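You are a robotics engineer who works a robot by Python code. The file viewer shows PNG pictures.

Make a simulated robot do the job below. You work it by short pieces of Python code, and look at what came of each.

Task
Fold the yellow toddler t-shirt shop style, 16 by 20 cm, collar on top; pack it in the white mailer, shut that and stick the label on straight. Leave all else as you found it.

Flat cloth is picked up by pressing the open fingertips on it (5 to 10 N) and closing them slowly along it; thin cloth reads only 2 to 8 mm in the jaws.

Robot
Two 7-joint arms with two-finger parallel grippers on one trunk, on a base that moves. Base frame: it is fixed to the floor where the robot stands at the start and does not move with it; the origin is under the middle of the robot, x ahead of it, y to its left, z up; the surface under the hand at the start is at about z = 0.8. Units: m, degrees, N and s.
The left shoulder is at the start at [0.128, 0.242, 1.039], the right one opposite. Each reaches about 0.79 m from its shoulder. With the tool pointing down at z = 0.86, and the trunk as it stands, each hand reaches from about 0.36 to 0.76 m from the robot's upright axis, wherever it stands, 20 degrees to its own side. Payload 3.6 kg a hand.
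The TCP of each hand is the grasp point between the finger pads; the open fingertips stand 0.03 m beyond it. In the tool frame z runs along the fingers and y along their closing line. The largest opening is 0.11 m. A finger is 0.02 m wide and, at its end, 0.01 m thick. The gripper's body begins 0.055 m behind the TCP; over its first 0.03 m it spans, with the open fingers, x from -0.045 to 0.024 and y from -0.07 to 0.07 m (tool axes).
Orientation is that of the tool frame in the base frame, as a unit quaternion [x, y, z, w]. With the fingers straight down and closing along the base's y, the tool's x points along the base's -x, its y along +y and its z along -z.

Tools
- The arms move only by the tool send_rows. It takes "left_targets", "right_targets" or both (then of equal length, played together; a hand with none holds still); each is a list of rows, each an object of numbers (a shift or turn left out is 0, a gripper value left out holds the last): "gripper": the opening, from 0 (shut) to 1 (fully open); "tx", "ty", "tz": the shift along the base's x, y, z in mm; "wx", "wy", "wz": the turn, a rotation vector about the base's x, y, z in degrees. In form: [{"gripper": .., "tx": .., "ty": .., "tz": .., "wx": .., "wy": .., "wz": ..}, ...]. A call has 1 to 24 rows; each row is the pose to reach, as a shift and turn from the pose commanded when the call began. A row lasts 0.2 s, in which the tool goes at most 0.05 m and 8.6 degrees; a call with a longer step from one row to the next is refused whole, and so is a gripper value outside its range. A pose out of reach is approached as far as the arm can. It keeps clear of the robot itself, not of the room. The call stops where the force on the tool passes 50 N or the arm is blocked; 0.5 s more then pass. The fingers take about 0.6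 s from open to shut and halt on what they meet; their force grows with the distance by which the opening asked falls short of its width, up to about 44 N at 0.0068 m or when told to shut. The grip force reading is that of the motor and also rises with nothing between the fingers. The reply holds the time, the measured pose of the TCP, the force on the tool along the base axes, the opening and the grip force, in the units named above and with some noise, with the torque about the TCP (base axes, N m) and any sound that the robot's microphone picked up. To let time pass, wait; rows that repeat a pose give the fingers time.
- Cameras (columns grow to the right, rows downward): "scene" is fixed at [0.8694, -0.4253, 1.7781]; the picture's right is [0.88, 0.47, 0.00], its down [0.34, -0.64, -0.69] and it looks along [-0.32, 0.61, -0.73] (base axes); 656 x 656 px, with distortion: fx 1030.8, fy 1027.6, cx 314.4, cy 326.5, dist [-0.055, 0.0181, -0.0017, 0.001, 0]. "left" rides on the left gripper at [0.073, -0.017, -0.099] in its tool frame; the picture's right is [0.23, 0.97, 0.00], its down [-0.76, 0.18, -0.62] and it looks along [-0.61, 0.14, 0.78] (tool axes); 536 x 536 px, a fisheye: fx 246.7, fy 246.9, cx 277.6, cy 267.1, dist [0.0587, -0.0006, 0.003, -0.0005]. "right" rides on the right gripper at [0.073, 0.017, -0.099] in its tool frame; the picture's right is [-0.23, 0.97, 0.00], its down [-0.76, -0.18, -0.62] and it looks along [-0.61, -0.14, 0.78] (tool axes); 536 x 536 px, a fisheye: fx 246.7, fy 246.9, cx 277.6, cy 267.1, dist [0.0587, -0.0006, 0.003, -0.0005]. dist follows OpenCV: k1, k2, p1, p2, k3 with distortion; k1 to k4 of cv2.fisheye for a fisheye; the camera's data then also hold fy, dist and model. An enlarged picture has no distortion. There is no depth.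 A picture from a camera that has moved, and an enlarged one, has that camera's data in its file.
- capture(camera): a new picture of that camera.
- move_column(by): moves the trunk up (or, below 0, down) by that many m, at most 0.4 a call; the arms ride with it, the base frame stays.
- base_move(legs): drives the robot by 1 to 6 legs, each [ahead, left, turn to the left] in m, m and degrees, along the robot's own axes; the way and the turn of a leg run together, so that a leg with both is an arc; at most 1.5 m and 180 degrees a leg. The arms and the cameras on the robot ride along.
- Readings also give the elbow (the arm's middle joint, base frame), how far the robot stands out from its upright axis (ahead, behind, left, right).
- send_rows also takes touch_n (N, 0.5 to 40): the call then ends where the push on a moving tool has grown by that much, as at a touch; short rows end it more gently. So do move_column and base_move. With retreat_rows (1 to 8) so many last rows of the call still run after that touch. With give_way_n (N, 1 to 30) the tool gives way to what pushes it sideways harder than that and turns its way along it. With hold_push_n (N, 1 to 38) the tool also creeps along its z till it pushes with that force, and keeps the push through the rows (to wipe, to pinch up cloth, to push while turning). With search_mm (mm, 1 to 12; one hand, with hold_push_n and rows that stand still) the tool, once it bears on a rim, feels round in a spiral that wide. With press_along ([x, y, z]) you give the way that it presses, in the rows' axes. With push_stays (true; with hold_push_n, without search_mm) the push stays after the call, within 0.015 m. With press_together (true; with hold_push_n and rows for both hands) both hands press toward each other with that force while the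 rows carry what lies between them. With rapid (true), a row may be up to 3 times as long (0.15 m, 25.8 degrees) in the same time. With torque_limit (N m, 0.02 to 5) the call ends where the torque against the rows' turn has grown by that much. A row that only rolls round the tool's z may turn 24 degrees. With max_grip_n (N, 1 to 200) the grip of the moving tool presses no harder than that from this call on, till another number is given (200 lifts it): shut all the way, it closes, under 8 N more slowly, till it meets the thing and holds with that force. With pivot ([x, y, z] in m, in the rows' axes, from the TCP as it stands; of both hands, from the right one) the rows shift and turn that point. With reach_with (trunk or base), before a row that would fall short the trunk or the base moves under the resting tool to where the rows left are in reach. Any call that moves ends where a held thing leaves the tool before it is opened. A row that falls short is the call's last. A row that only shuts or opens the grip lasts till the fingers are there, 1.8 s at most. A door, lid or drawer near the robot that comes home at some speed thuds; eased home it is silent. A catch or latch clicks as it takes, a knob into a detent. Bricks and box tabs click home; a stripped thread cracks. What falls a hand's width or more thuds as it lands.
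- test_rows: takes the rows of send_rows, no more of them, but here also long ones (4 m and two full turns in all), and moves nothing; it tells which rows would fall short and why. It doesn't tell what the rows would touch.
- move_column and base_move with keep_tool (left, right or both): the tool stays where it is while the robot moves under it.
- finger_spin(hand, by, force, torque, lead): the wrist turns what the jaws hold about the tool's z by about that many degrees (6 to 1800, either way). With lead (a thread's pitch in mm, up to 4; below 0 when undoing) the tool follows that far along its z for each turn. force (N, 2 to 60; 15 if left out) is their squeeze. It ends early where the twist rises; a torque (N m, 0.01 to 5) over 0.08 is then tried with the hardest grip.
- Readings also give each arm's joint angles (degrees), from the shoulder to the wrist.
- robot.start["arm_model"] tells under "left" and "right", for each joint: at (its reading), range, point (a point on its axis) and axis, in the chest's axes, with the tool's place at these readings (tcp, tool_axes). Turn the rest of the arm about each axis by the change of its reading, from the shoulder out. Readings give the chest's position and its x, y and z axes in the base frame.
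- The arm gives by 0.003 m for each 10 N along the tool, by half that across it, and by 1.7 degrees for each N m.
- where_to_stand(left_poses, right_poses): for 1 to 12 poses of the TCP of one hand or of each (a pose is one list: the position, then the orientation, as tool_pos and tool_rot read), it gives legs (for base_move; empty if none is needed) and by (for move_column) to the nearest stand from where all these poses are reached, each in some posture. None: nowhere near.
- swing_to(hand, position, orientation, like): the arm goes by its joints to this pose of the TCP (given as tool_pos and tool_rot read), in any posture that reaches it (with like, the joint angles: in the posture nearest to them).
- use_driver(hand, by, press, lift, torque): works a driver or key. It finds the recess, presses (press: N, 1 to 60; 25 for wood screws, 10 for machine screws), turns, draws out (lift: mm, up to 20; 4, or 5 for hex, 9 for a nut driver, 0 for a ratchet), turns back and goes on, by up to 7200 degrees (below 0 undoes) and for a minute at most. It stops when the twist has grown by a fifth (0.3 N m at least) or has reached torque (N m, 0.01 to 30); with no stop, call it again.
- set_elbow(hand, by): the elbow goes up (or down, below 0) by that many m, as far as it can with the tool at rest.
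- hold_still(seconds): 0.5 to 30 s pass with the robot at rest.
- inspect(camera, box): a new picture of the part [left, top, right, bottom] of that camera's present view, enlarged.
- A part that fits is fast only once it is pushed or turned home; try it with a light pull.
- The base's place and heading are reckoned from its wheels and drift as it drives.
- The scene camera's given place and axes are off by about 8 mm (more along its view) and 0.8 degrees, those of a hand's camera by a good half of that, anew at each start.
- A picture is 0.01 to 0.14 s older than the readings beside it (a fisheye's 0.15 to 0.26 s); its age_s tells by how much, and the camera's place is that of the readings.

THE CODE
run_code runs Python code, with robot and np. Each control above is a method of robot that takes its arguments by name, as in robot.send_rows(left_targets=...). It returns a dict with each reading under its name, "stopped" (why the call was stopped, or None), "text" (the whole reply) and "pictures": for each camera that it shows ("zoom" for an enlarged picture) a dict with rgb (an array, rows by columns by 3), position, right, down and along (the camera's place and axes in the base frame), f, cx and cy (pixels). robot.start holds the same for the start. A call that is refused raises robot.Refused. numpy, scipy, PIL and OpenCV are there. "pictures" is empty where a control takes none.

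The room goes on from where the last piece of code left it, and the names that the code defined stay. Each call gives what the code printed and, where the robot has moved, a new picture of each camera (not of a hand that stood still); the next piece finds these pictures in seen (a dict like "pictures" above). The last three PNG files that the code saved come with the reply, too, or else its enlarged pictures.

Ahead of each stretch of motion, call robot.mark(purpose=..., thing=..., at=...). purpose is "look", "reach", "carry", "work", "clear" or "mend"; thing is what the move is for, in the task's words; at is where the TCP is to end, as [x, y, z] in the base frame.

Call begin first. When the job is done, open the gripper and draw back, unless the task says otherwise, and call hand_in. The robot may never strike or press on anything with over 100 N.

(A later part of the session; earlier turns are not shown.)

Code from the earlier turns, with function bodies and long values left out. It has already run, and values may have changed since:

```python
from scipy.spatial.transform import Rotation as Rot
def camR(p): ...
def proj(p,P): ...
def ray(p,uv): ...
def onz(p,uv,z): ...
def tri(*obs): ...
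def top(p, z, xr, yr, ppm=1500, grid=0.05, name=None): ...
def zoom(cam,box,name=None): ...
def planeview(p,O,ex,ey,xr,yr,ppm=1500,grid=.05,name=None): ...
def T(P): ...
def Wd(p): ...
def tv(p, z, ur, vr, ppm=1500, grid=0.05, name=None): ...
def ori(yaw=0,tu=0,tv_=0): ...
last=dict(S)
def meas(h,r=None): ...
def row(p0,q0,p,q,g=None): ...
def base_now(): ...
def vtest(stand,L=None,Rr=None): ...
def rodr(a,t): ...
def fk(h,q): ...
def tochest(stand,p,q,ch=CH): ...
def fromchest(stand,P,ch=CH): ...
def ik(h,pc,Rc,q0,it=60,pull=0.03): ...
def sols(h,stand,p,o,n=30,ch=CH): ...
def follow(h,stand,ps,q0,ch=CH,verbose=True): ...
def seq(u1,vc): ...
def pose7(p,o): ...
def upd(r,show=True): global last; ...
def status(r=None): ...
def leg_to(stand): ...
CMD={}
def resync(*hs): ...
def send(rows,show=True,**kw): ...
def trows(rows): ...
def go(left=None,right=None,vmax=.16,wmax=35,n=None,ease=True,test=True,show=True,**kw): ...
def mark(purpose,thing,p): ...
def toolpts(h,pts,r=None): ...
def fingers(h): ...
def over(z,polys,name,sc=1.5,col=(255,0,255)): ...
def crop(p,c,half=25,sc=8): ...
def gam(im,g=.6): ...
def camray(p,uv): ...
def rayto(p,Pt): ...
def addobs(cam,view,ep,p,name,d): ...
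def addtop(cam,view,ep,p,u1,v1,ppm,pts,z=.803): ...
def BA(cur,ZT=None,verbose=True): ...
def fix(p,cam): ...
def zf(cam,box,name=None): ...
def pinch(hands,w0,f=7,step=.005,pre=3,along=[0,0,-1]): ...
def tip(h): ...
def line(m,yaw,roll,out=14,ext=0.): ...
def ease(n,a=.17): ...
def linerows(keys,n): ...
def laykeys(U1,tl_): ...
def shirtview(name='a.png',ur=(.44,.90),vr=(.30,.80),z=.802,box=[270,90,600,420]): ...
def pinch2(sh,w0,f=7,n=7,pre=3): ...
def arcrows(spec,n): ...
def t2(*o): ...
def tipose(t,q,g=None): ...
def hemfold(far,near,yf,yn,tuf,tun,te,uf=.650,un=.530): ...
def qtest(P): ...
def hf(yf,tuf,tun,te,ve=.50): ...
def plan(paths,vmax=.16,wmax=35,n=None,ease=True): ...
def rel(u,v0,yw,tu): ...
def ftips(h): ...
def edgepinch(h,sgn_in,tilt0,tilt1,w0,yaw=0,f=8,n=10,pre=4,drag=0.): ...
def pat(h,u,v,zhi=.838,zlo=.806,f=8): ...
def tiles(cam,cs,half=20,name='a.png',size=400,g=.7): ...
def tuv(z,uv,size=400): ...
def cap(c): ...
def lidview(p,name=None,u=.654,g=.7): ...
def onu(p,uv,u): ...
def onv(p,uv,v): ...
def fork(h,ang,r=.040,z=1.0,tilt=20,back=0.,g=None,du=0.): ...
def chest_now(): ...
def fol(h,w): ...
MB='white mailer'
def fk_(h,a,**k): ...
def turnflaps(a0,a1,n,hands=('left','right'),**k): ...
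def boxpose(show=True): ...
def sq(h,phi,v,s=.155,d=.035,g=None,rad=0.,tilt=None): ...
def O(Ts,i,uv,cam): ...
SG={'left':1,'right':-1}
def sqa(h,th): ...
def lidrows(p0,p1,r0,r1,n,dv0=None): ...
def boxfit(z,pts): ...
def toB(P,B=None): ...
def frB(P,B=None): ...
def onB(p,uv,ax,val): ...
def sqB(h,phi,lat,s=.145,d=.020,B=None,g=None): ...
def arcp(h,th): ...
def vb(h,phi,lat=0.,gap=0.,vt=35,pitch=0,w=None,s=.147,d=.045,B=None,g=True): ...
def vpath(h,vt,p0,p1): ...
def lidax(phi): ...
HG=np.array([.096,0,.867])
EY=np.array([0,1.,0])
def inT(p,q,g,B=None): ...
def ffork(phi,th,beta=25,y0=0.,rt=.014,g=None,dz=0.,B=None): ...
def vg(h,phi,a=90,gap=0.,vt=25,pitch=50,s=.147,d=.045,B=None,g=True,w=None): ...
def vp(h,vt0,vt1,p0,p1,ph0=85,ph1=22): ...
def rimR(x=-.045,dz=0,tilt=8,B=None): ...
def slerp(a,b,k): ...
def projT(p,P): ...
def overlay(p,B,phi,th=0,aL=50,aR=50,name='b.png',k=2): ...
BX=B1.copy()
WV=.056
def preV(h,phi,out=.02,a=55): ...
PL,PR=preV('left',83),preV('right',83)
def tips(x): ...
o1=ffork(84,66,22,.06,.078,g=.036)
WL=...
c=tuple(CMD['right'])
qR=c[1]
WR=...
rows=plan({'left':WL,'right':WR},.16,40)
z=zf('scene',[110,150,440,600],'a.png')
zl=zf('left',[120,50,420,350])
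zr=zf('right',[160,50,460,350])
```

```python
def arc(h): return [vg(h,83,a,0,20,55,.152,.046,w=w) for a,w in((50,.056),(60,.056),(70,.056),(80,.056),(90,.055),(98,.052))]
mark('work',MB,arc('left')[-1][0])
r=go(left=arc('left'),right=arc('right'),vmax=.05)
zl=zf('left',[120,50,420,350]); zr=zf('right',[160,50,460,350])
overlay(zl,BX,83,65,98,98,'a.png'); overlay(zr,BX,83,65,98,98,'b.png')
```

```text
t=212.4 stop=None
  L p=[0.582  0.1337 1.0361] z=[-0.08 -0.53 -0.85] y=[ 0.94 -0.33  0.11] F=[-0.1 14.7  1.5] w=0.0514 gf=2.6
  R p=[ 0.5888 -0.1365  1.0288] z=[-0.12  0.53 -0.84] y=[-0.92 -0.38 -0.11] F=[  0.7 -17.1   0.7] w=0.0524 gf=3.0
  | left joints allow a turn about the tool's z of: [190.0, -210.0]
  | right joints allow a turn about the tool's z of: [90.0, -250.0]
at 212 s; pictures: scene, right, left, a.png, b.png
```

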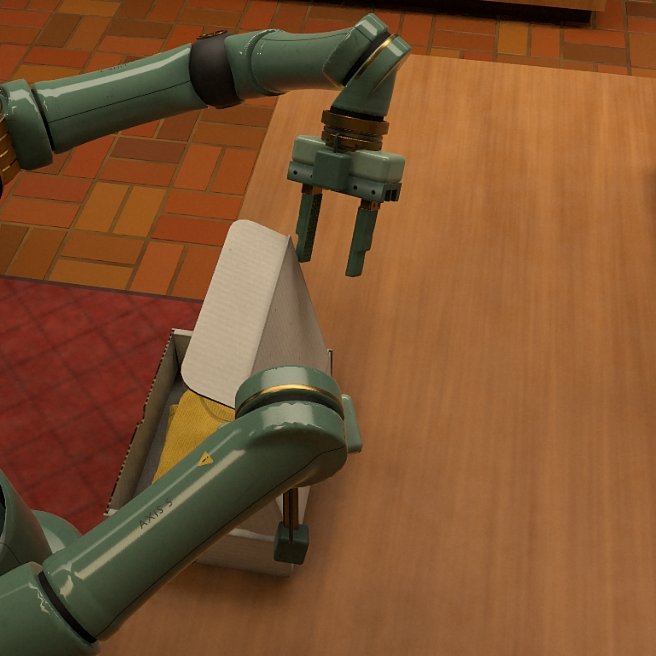

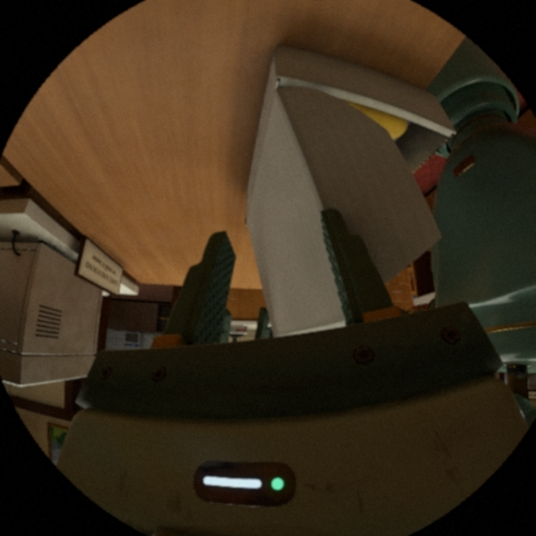

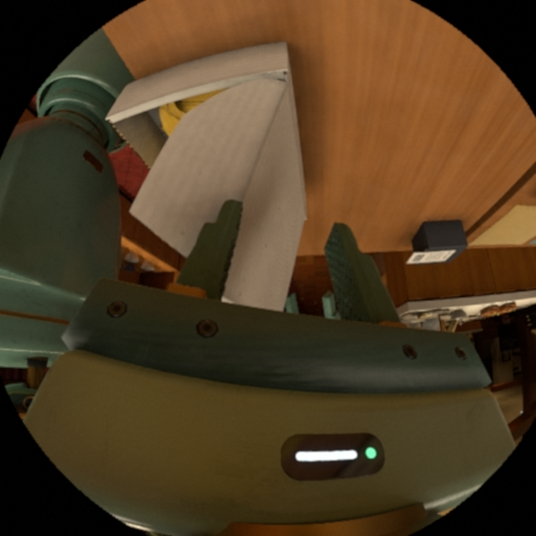

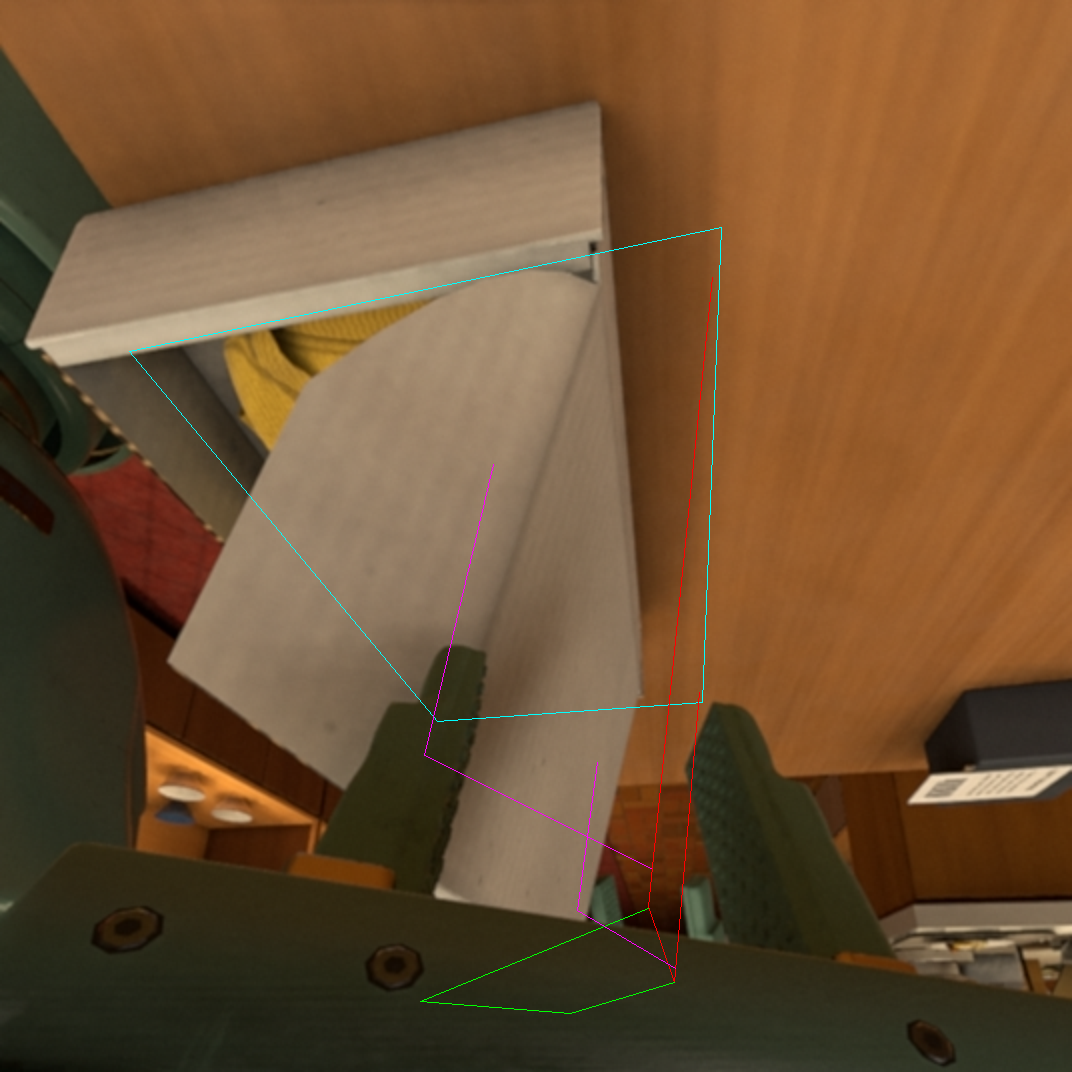

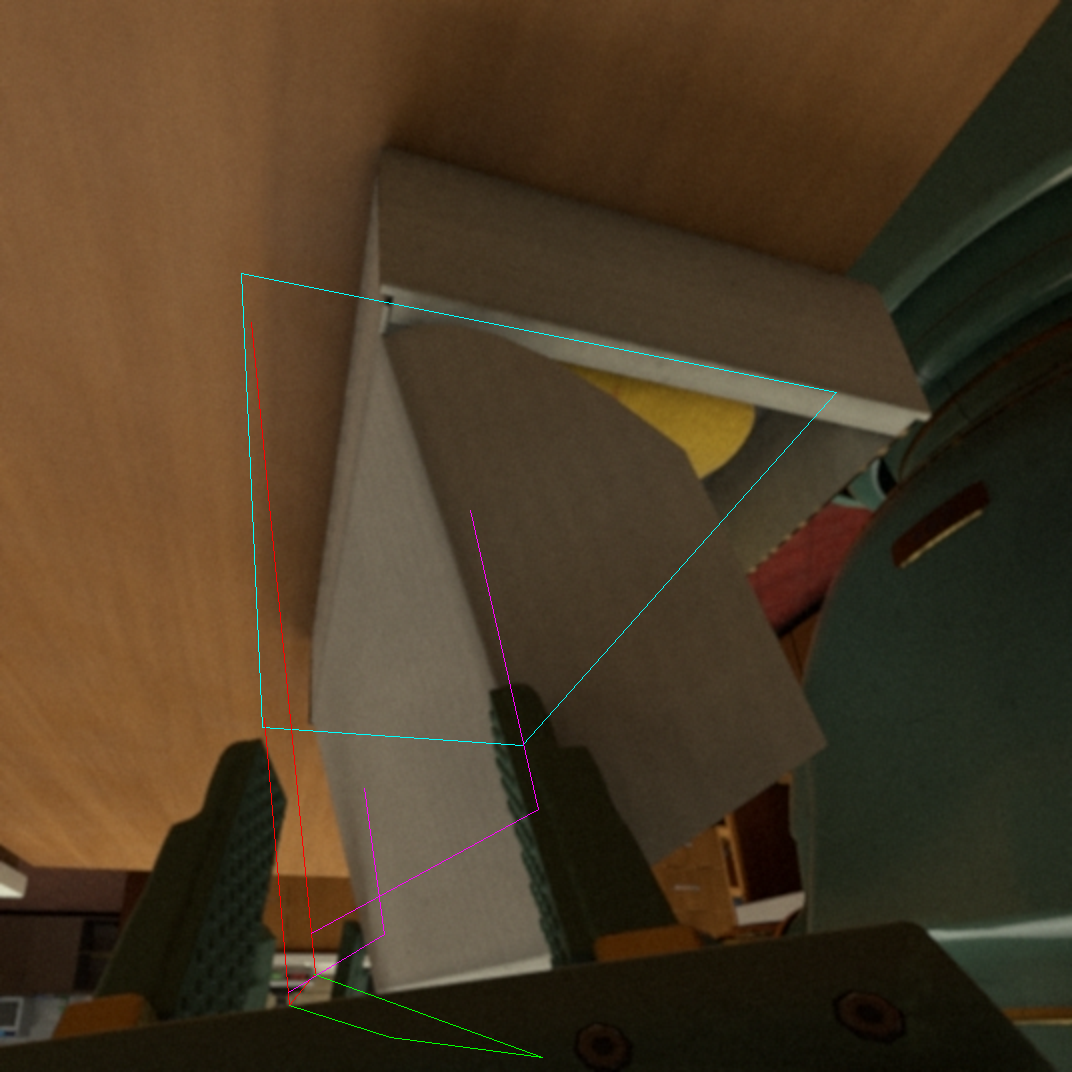

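```python
from scipy.optimize import least_squares
z=zf('scene',[80,170,410,600],'a.png')
def pt(name,B,phi,aL,aR,D=.061,s1=.158,s2=.075):
    es,en=lidax(phi)
    def fl(sg,a,s,d): return HG+EY*sg*.1215+es*s+(EY*sg*np.cos(np.radians(a))-en*np.sin(np.radians(a)))*d
    M={'FR':(-.098,-.134,.868),'FL':(-.098,.134,.868),'BR':(.098,-.134,.868),'BL':(.098,.134,.868),
       'BRb':(.098,-.134,.797),'BLb':(.098,.134,.797),'FRb':(-.098,-.134,.797),'FLb':(-.098,.134,.797),
       'CL':HG+es*.192+EY*.1215,'CR':HG+es*.192-EY*.1215,'L1':fl(1,aL,s1,D),'L2':fl(1,aL,s2,D),'R1':fl(-1,aR,s1,D),'R2':fl(-1,aR,s2,D)}
    return frB(M[name],B)
obs=[(zl,'BL',(300,117)),(zl,'FL',(13,171)),(zl,'BLb',(299,51)),(zl,'FLb',(39,108)),(zl,'L1',(84,330)),(zl,'L2',(156,189)),(zl,'CL',(218,445)),
     (zr,'BR',(190,142)),(zr,'FR',(464,206)),(zr,'BRb',(191,73)),(zr,'FRb',(438,142)),(zr,'R1',(413,372)),(zr,'R2',(342,225)),(zr,'CR',(275,479))]
def res(x): return np.concatenate([np.array(projT(p,pt(n,x[:3],*x[3:])))-uv for p,n,uv in obs])
s=least_squares(res,[.49,0,1,78,70,70,.061,.158,.075],x_scale=[.01,.01,1,1,1,1,.01,.01,.01]); print(s.x.round(4),res(s.x).round(1))
overlay(z,s.x[:3],s.x[3],65,s.x[4],s.x[5],'b.png')
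for h in('left','right'):
    p,q=meas(h); w=last[h+'_width']
    for sy in(-1,1): print(h,sy,np.round(toB(p+q.apply([-.009,sy*w/2,.03]),s.x[:3]),4))
```

```text
[ 0.4849 -0.0018  0.0401 79.3742 39.35   37.6976  0.0595  0.1657  0.0972] [ 0.2  9.   3.3  6.2  1.7  7.1  6.9  5.1  2.   0.5 -3.4 -1.4 -2.1  4.6
  1.9  8.5 -4.2  6.1 -0.9  6.9 -6.   5.2 -2.2  1.4  1.5 -0.9  1.   2.5]
left -1 [0.0676 0.1211 1.0124]
left 1 [0.1157 0.104  1.0183]
right -1 [ 0.1209 -0.1021  1.0112]
right 1 [ 0.0728 -0.1221  1.0055]
at 212 s; pictures: a.png, b.png
```

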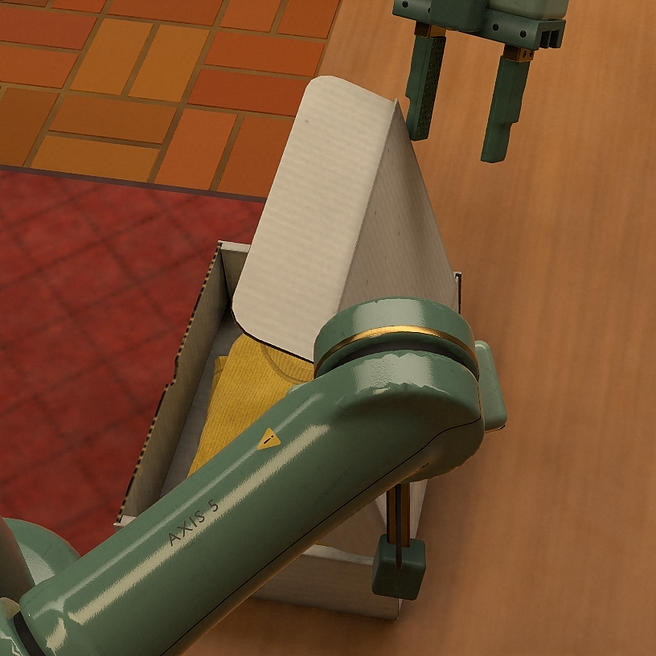

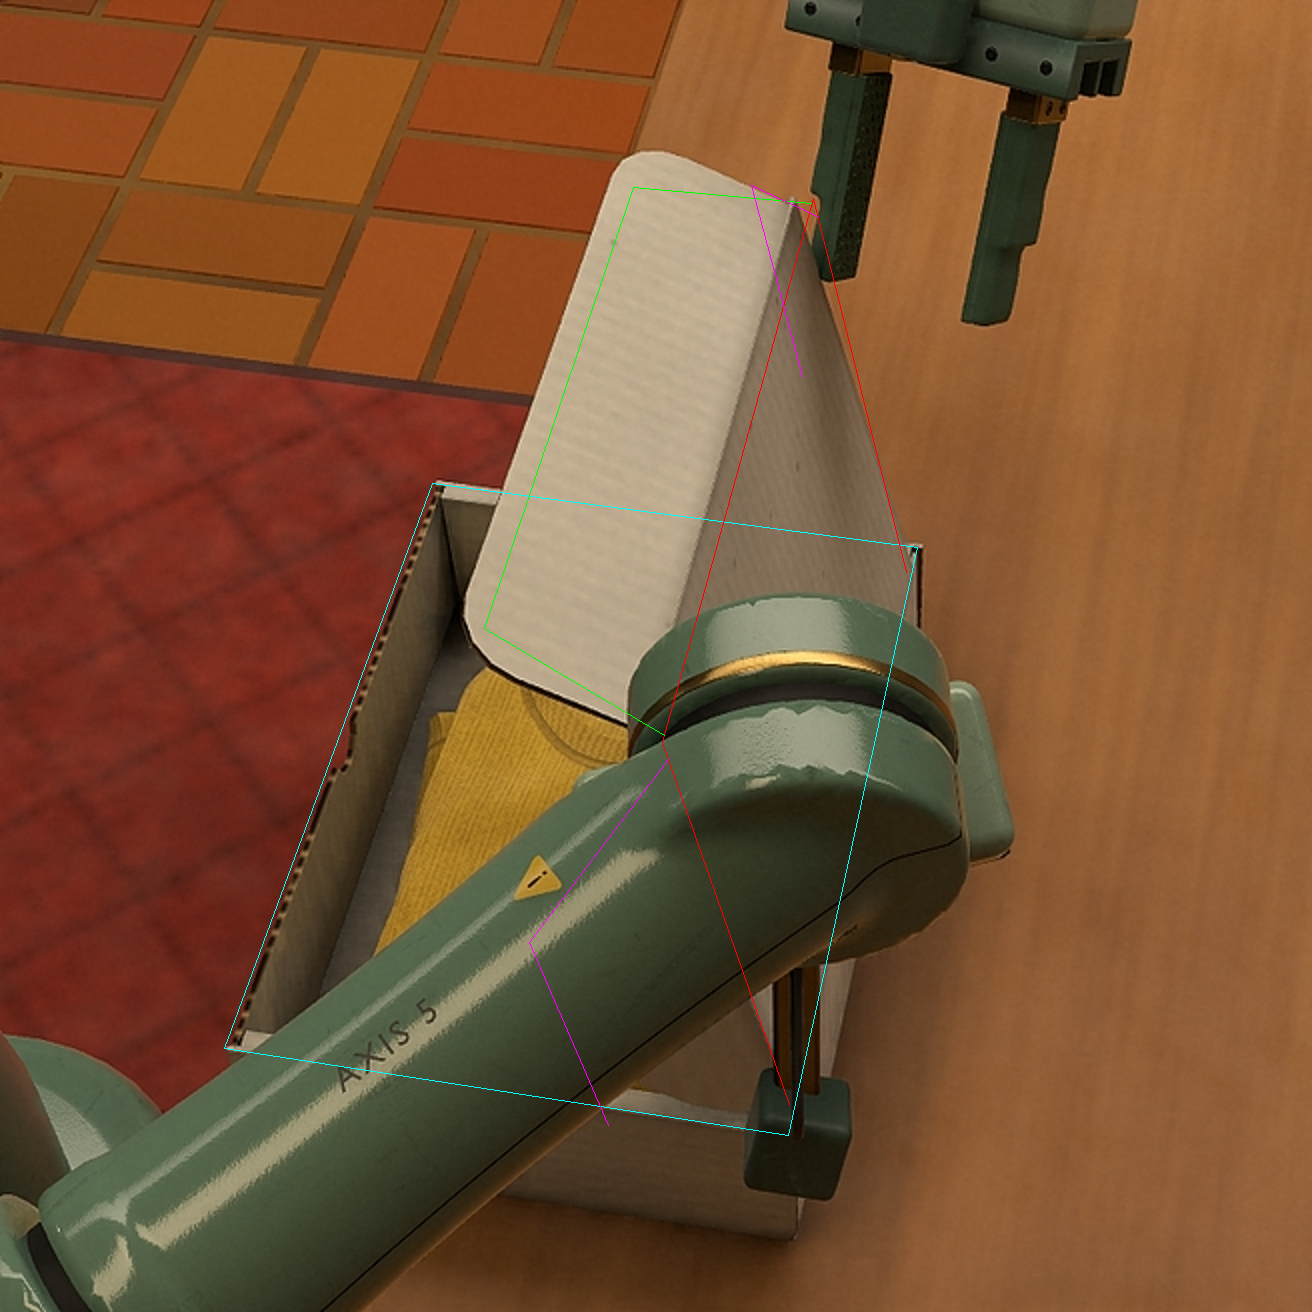

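```python
B2=np.array([.4862,-.002,.2]); PH=77.8
def onflap(p,uv,sg,a,B,phi):
    es,en=lidax(phi); f=EY*sg*np.cos(np.radians(a))-en*np.sin(np.radians(a)); n=np.cross(es,f); o=HG+EY*sg*.1215
    c=toB(T(p['position']),B); d=toB(T(p['position']+ray(p,uv)),B)-c
    X=c+d*((o-c)@n)/(d@n); return np.round([(X-o)@es,(X-o)@f],3)
for a in(45,55,65):
    print(a,'L',[onflap(zl,u,1,a,B2,PH).tolist() for u in((84,330),(156,189),(200,158),(245,138),(275,135),(297,143),(172,394))])
    print(a,'R',[onflap(zr,u,-1,a,B2,PH).tolist() for u in((413,372),(342,225),(290,188),(250,168),(215,162),(193,168),(326,432))])
D_=.0615
def eg(h,phi,a,t=45,pitch=65,ell=.014,s=.135,gap=0.,w=None,B=None,out=0.,g=True):
    """pad of the lower finger on the flap's edge (ell: the edge's distance from the innermost tip corner); upper finger's corner 'gap' off the lid"""
    es,en=lidax(phi); eo=EY*SG[h]; t,p,A=np.radians([t,pitch,a])
    z0=-eo*np.cos(t)-en*np.sin(t); up=en*np.cos(t)-eo*np.sin(t)
    z=z0*np.cos(p)-es*np.sin(p); xin=es*np.cos(p)+z0*np.sin(p); x=-xin; y=np.cross(z,x)
    f=eo*np.cos(A)-en*np.sin(A); nf=en*np.cos(A)+eo*np.sin(A)
    low=HG+eo*.1215+es*s+f*D_+nf*.0012+z0*ell
    if w is None: w=(.0015+gap-(low-HG)@en)/np.cos(t)
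    tcp=low+up*w/2-z*.03-xin*.0095+eo*out
    return inT(tcp,Rot.from_matrix(np.stack([x,y,z],1)),w if g else None,B)
for t in(35,40,45):
    print(t,[round(eg('left',80,a,t)[2],4) for a in(55,75,90,98)])
for u in(.486,.52,.55):
  for t,p in((40,60),(40,70)):
    B=np.array([u,0,0.])
    P={h:[eg(h,82,50,t,p,B=B,w=.1),eg(h,82,98,t,p,B=B)]+[eg(h,ph,98,t,p,B=B) for ph in(65,50,35)] for h in SG}
    print(u,t,p,qtest(P))
```

```text
45 L [[0.164, 0.058], [0.091, 0.057], [0.06, 0.047], [0.028, 0.032], [0.008, 0.018], [-0.002, 0.004], [0.175, 0.021]]
45 R [[0.165, 0.059], [0.093, 0.059], [0.058, 0.046], [0.03, 0.033], [0.009, 0.017], [-0.0, 0.004], [0.177, 0.023]]
55 L [[0.161, 0.06], [0.082, 0.059], [0.051, 0.048], [0.02, 0.032], [0.003, 0.017], [-0.003, 0.003], [0.174, 0.021]]
55 R [[0.163, 0.062], [0.085, 0.061], [0.05, 0.048], [0.023, 0.033], [0.005, 0.017], [-0.001, 0.003], [0.177, 0.023]]
65 L [[0.157, 0.064], [0.072, 0.064], [0.041, 0.051], [0.012, 0.033], [-0.001, 0.017], [-0.004, 0.003], [0.173, 0.021]]
65 R [[0.161, 0.067], [0.076, 0.066], [0.041, 0.051], [0.016, 0.035], [0.001, 0.017], [-0.002, 0.003], [0.177, 0.024]]
35 [np.float64(0.0723), np.float64(0.0838), np.float64(0.0867), np.float64(0.0862)]
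40 [np.float64(0.0786), np.float64(0.0908), np.float64(0.094), np.float64(0.0934)]
45 [np.float64(0.0864), np.float64(0.0997), np.float64(0.1031), np.float64(0.1025)]
0.486 40 60 left hand would fall short: row 5 (row 5: joint 4 at its end (1 is at the shoulder); short by 0.008 m and 3.0 degrees; the last pose is in reach with the trunk moved by 0.05 m; with reach_with the robot looks for a place from which the rows are in reach)
right hand would fall short: row 5 (row 5: joint 4 at its end (1 is at the shoulder); short by 0.005 m and 2.0 degrees; the last pose is in reach with the trunk moved by 0.05 m; with reach_with the robot looks for a place from which the rows are in reach)
0.486 40 70 left hand would fall short: row 5 (row 5: joint 4 at its end (1 is at the shoulder); short by 0.019 m and 7.0 degrees; the last pose is in reach with the trunk moved by 0.1 m; with reach_with the robot looks for a place from which the rows are in reach)
right hand would fall short: row 5 (row 5: joint 4 at its end (1 is at the shoulder); short by 0.014 m and 5.0 degrees; the last pose is in reach with the trunk moved by 0.1 m; with reach_with the robot looks for a place from which the rows are in reach)
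0.52 40 60 every row is in reach
0.52 40 70 every row is in reach
0.55 40 60 every row is in reach
0.55 40 70 every row is in reach
at 212 s; pictures: scene
```

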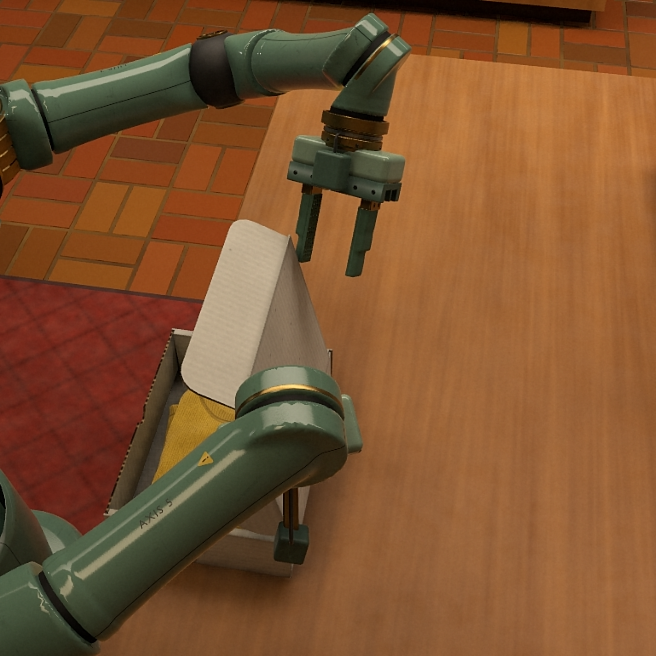

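```python
BX=B2.copy(); TT,PP,WE=42,62,.098
print([round(eg('left',80,a,TT,PP)[2],4) for a in(52,75,90,98)])
def corn(x,B=None):
    o=[]
    for sy in(-1,1):
        o.append(toB(x[0]+x[1].apply([-.0095,sy*x[2]/2,.03]),B))
    return o
P={}
for h in SG:
    p,q,w=CMD[h]; e=eg(h,81,52,TT,PP,s=.132,out=.028,w=WE); o=EY*SG[h]
    P[h]=[(p+o*.022+[.004,0,0],q,.055),(p+o*.052+[-.012,0,-.004],slerp(q,e[1],.4),.075),(e[0]+o*.012+[.012,0,0],slerp(q,e[1],.85),.094),e]
rows=plan(P,.09,30)
print(len(rows['left']),trows(rows))
for a,b in zip(rows['left'],rows['right']): print(*[np.round(t,3) for t in corn(a)],'|',*[np.round(t,3) for t in corn(b)])
for ph in(78,81): print(ph,'flap corner',np.round(toB(pt('L1',BX,ph,52,52,.0615,.162)),3),'crease',np.round(HG+lidax(ph)[0]*.135,3))
```

```text
[np.float64(0.0788), np.float64(0.0941), np.float64(0.0974), np.float64(0.0968)]
8 every row is in reach
[0.067 0.122 1.013] [0.117 0.105 1.019] | [ 0.121 -0.104  1.019] [ 0.072 -0.123  1.013]
[0.068 0.137 1.012] [0.12  0.119 1.019] | [ 0.124 -0.118  1.019] [ 0.073 -0.138  1.012]
[0.058 0.158 1.01 ] [0.117 0.135 1.018] | [ 0.122 -0.134  1.018] [ 0.064 -0.159  1.01 ]
[0.045 0.178 1.006] [0.109 0.144 1.015] | [ 0.114 -0.143  1.015] [ 0.05  -0.178  1.006]
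[0.038 0.183 0.999] [0.107 0.139 1.009] | [ 0.109 -0.139  1.009] [ 0.041 -0.184  0.999]
[0.033 0.185 0.99 ] [0.105 0.129 1.001] | [ 0.105 -0.129  1.001] [ 0.034 -0.185  0.99 ]
[0.024 0.181 0.989] [0.096 0.118 1.   ] | [ 0.096 -0.118  1.   ] [ 0.024 -0.181  0.989]
[0.019 0.178 0.988] [0.091 0.112 1.   ] | [ 0.091 -0.112  1.   ] [ 0.019 -0.178  0.988]
78 flap corner [0.015 0.159 1.015] crease [0.068 0.    0.999]
81 flap corner [0.023 0.159 1.019] crease [0.075 0.    1.   ]
at 212 s; pictures: scene
```

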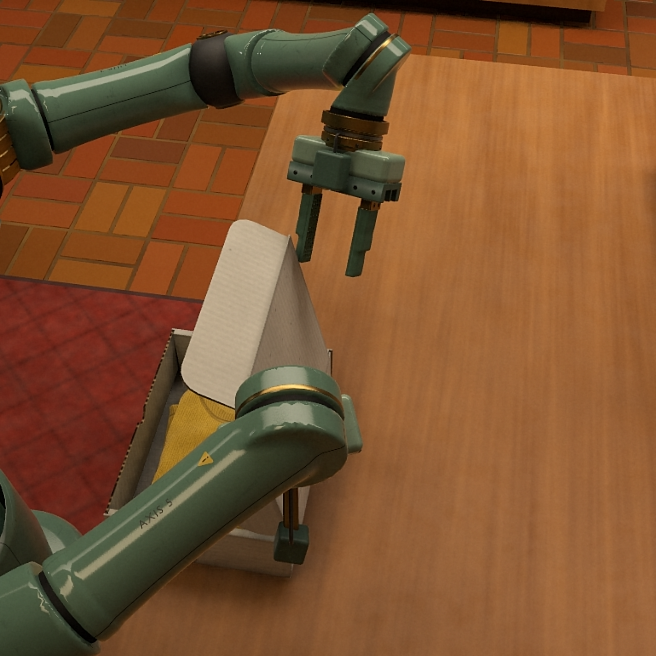

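```python
mark('mend',MB,P['left'][-1][0])
r=go(left=P['left'],right=P['right'],n=10)
z=zf('scene',[80,170,410,600]); zl=zf('left',[120,30,440,350]); zr=zf('right',[140,30,460,350])
overlay(z,BX,81,65,52,52,'c.png'); overlay(zl,BX,81,65,52,52,'a.png'); overlay(zr,BX,81,65,52,52,'b.png')
```

```text
t=214.9 stop=None
  L p=[0.5515 0.1595 1.0186] z=[-0.17 -0.35 -0.92] y=[ 0.74 -0.66  0.12] F=[-0.1 -0.5  0. ] w=0.0965 gf=0.1
  R p=[ 0.5534 -0.1636  1.0114] z=[-0.18  0.34 -0.92] y=[-0.73 -0.67 -0.11] F=[-0.  -0.7  0.7] w=0.0965 gf=0.1
  | left joints allow a turn about the tool's z of: [150.0, -220.0]
  | right joints allow a turn about the tool's z of: [110.0, -230.0]
at 215 s; pictures: scene, right, left, c.png, a.png, b.png
```

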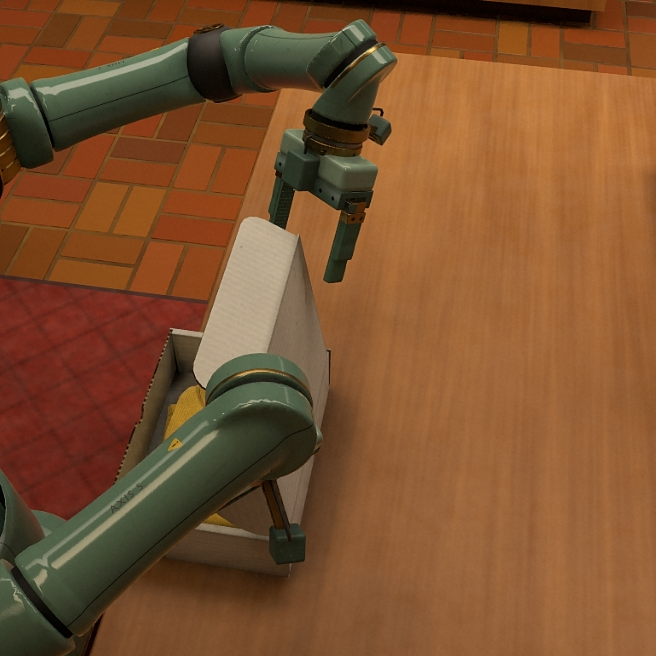

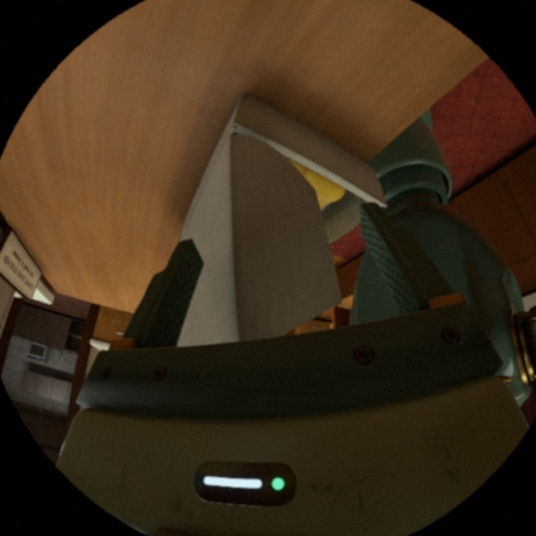

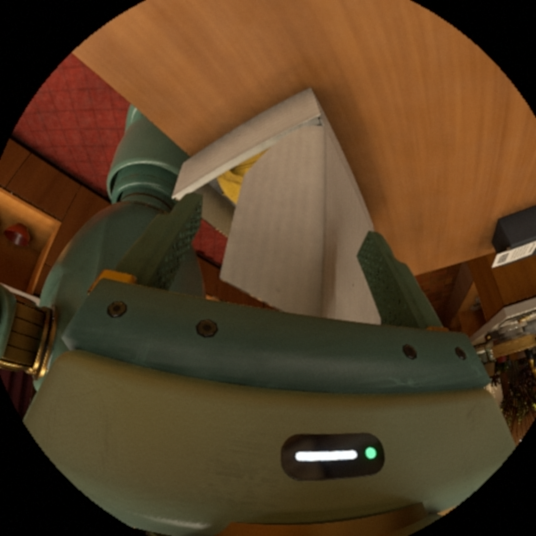

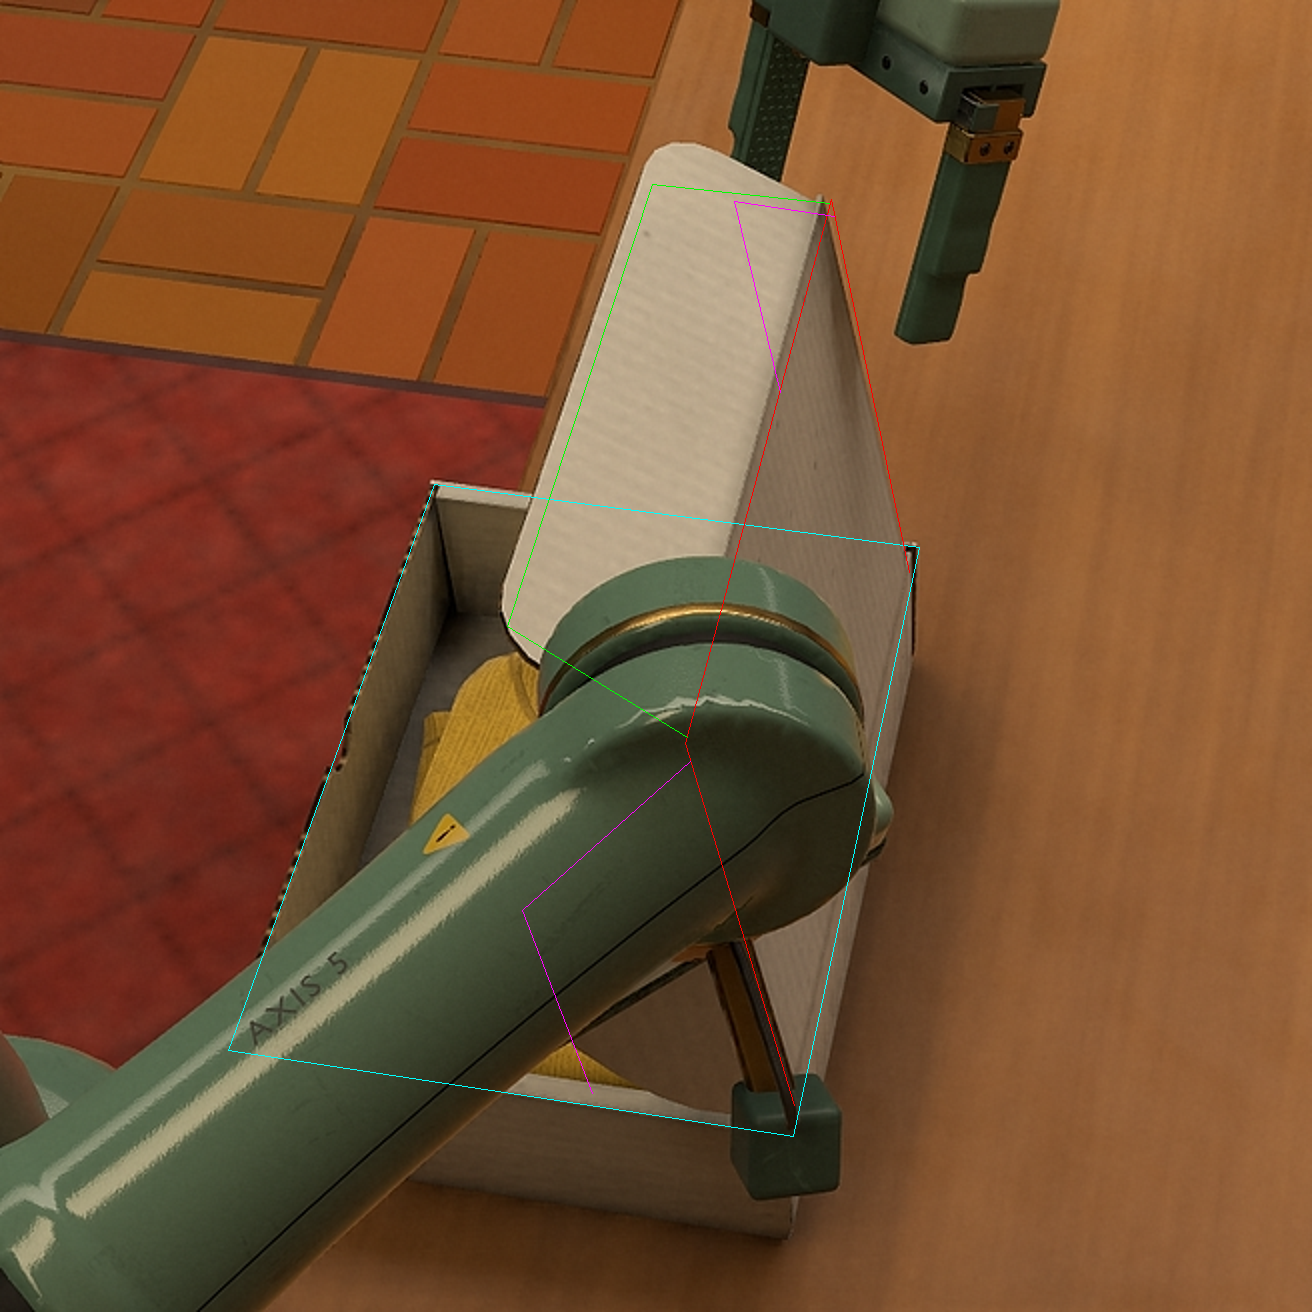

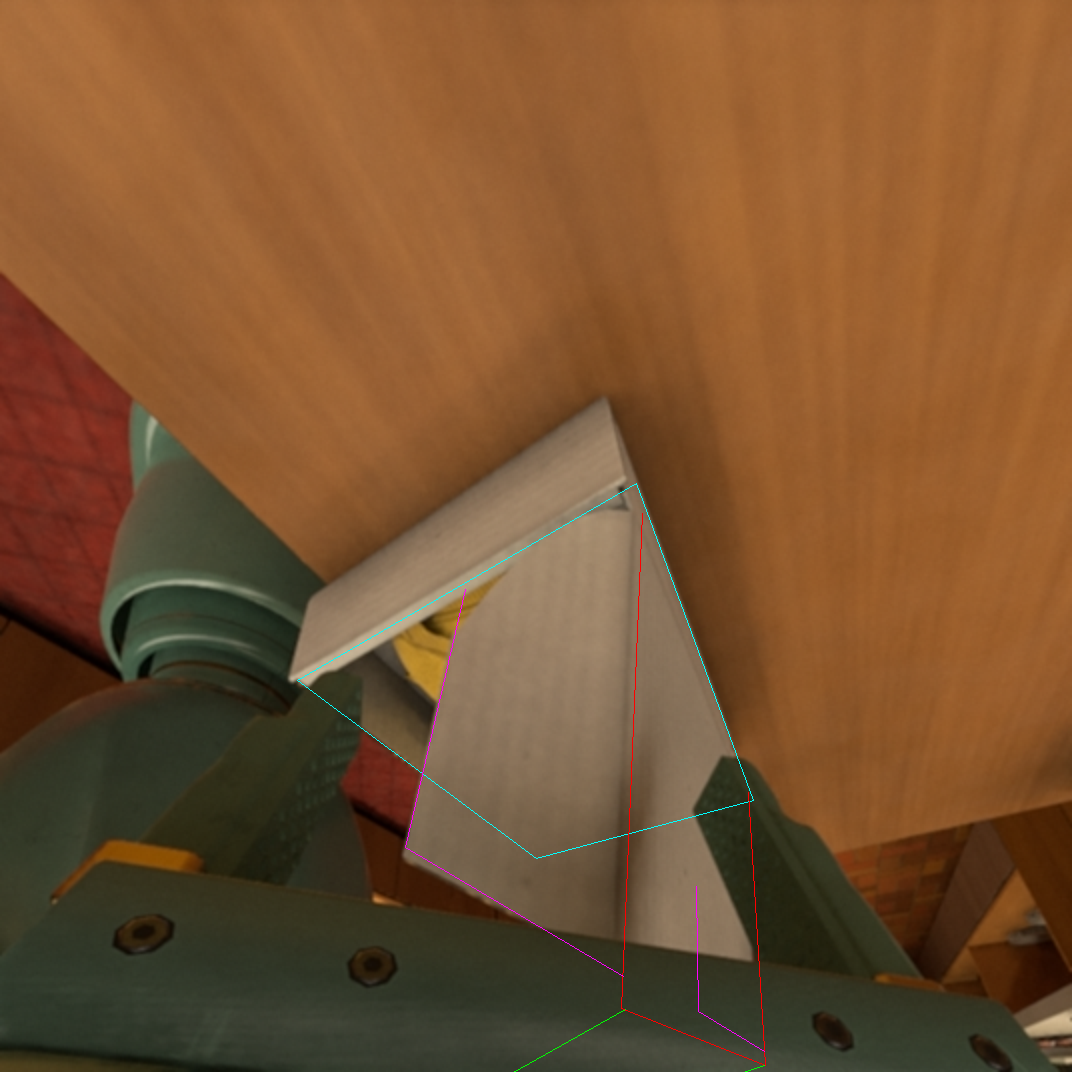

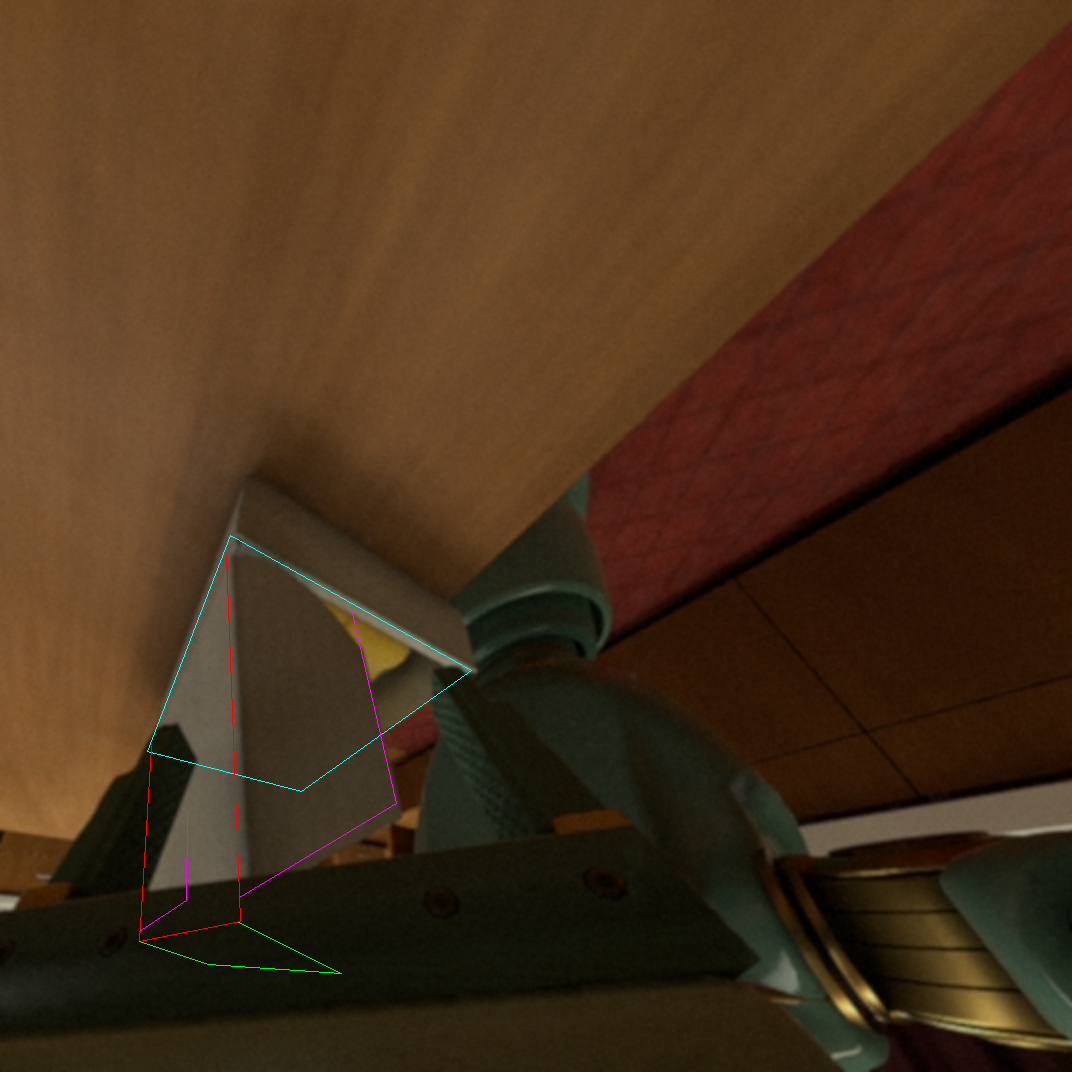

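```python
BX=np.array([.4856,-.0015,.25]); WE=.1
def arc(h): return [eg(h,80.3,52,TT,PP,s=.132,out=.004,w=WE)]+[eg(h,80.3+2*(a-52)/46,a,TT,PP,s=.132,w=WE) for a in(58,66,74,82,90,98)]
mark('work',MB,arc('left')[-1][0])
r=go(left=arc('left'),right=arc('right'),vmax=.045,max_grip_n=10)
z=zf('scene',[80,170,410,600]); zl=zf('left',[150,80,420,350]); zr=zf('right',[160,80,430,350])
overlay(z,BX,82.3,65,98,98,'c.png'); overlay(zl,BX,82.3,65,98,98,'a.png'); overlay(zr,BX,82.3,65,98,98,'b.png')
```

```text
t=217.5 stop=None
  L p=[0.5433 0.0874 1.0194] z=[-0.18 -0.35 -0.92] y=[ 0.76 -0.65  0.1 ] F=[-0.2  6.9  2. ] w=0.1006 gf=5.3
  R p=[ 0.5447 -0.0913  1.0125] z=[-0.18  0.35 -0.92] y=[-0.76 -0.65 -0.1 ] F=[  0.2 -11.4   4.6] w=0.1014 gf=8.6
  | left joints allow a turn about the tool's z of: [170.0, -220.0]
  | right joints allow a turn about the tool's z of: [100.0, -240.0]
at 218 s; pictures: scene, right, left, c.png, a.png, b.png
```

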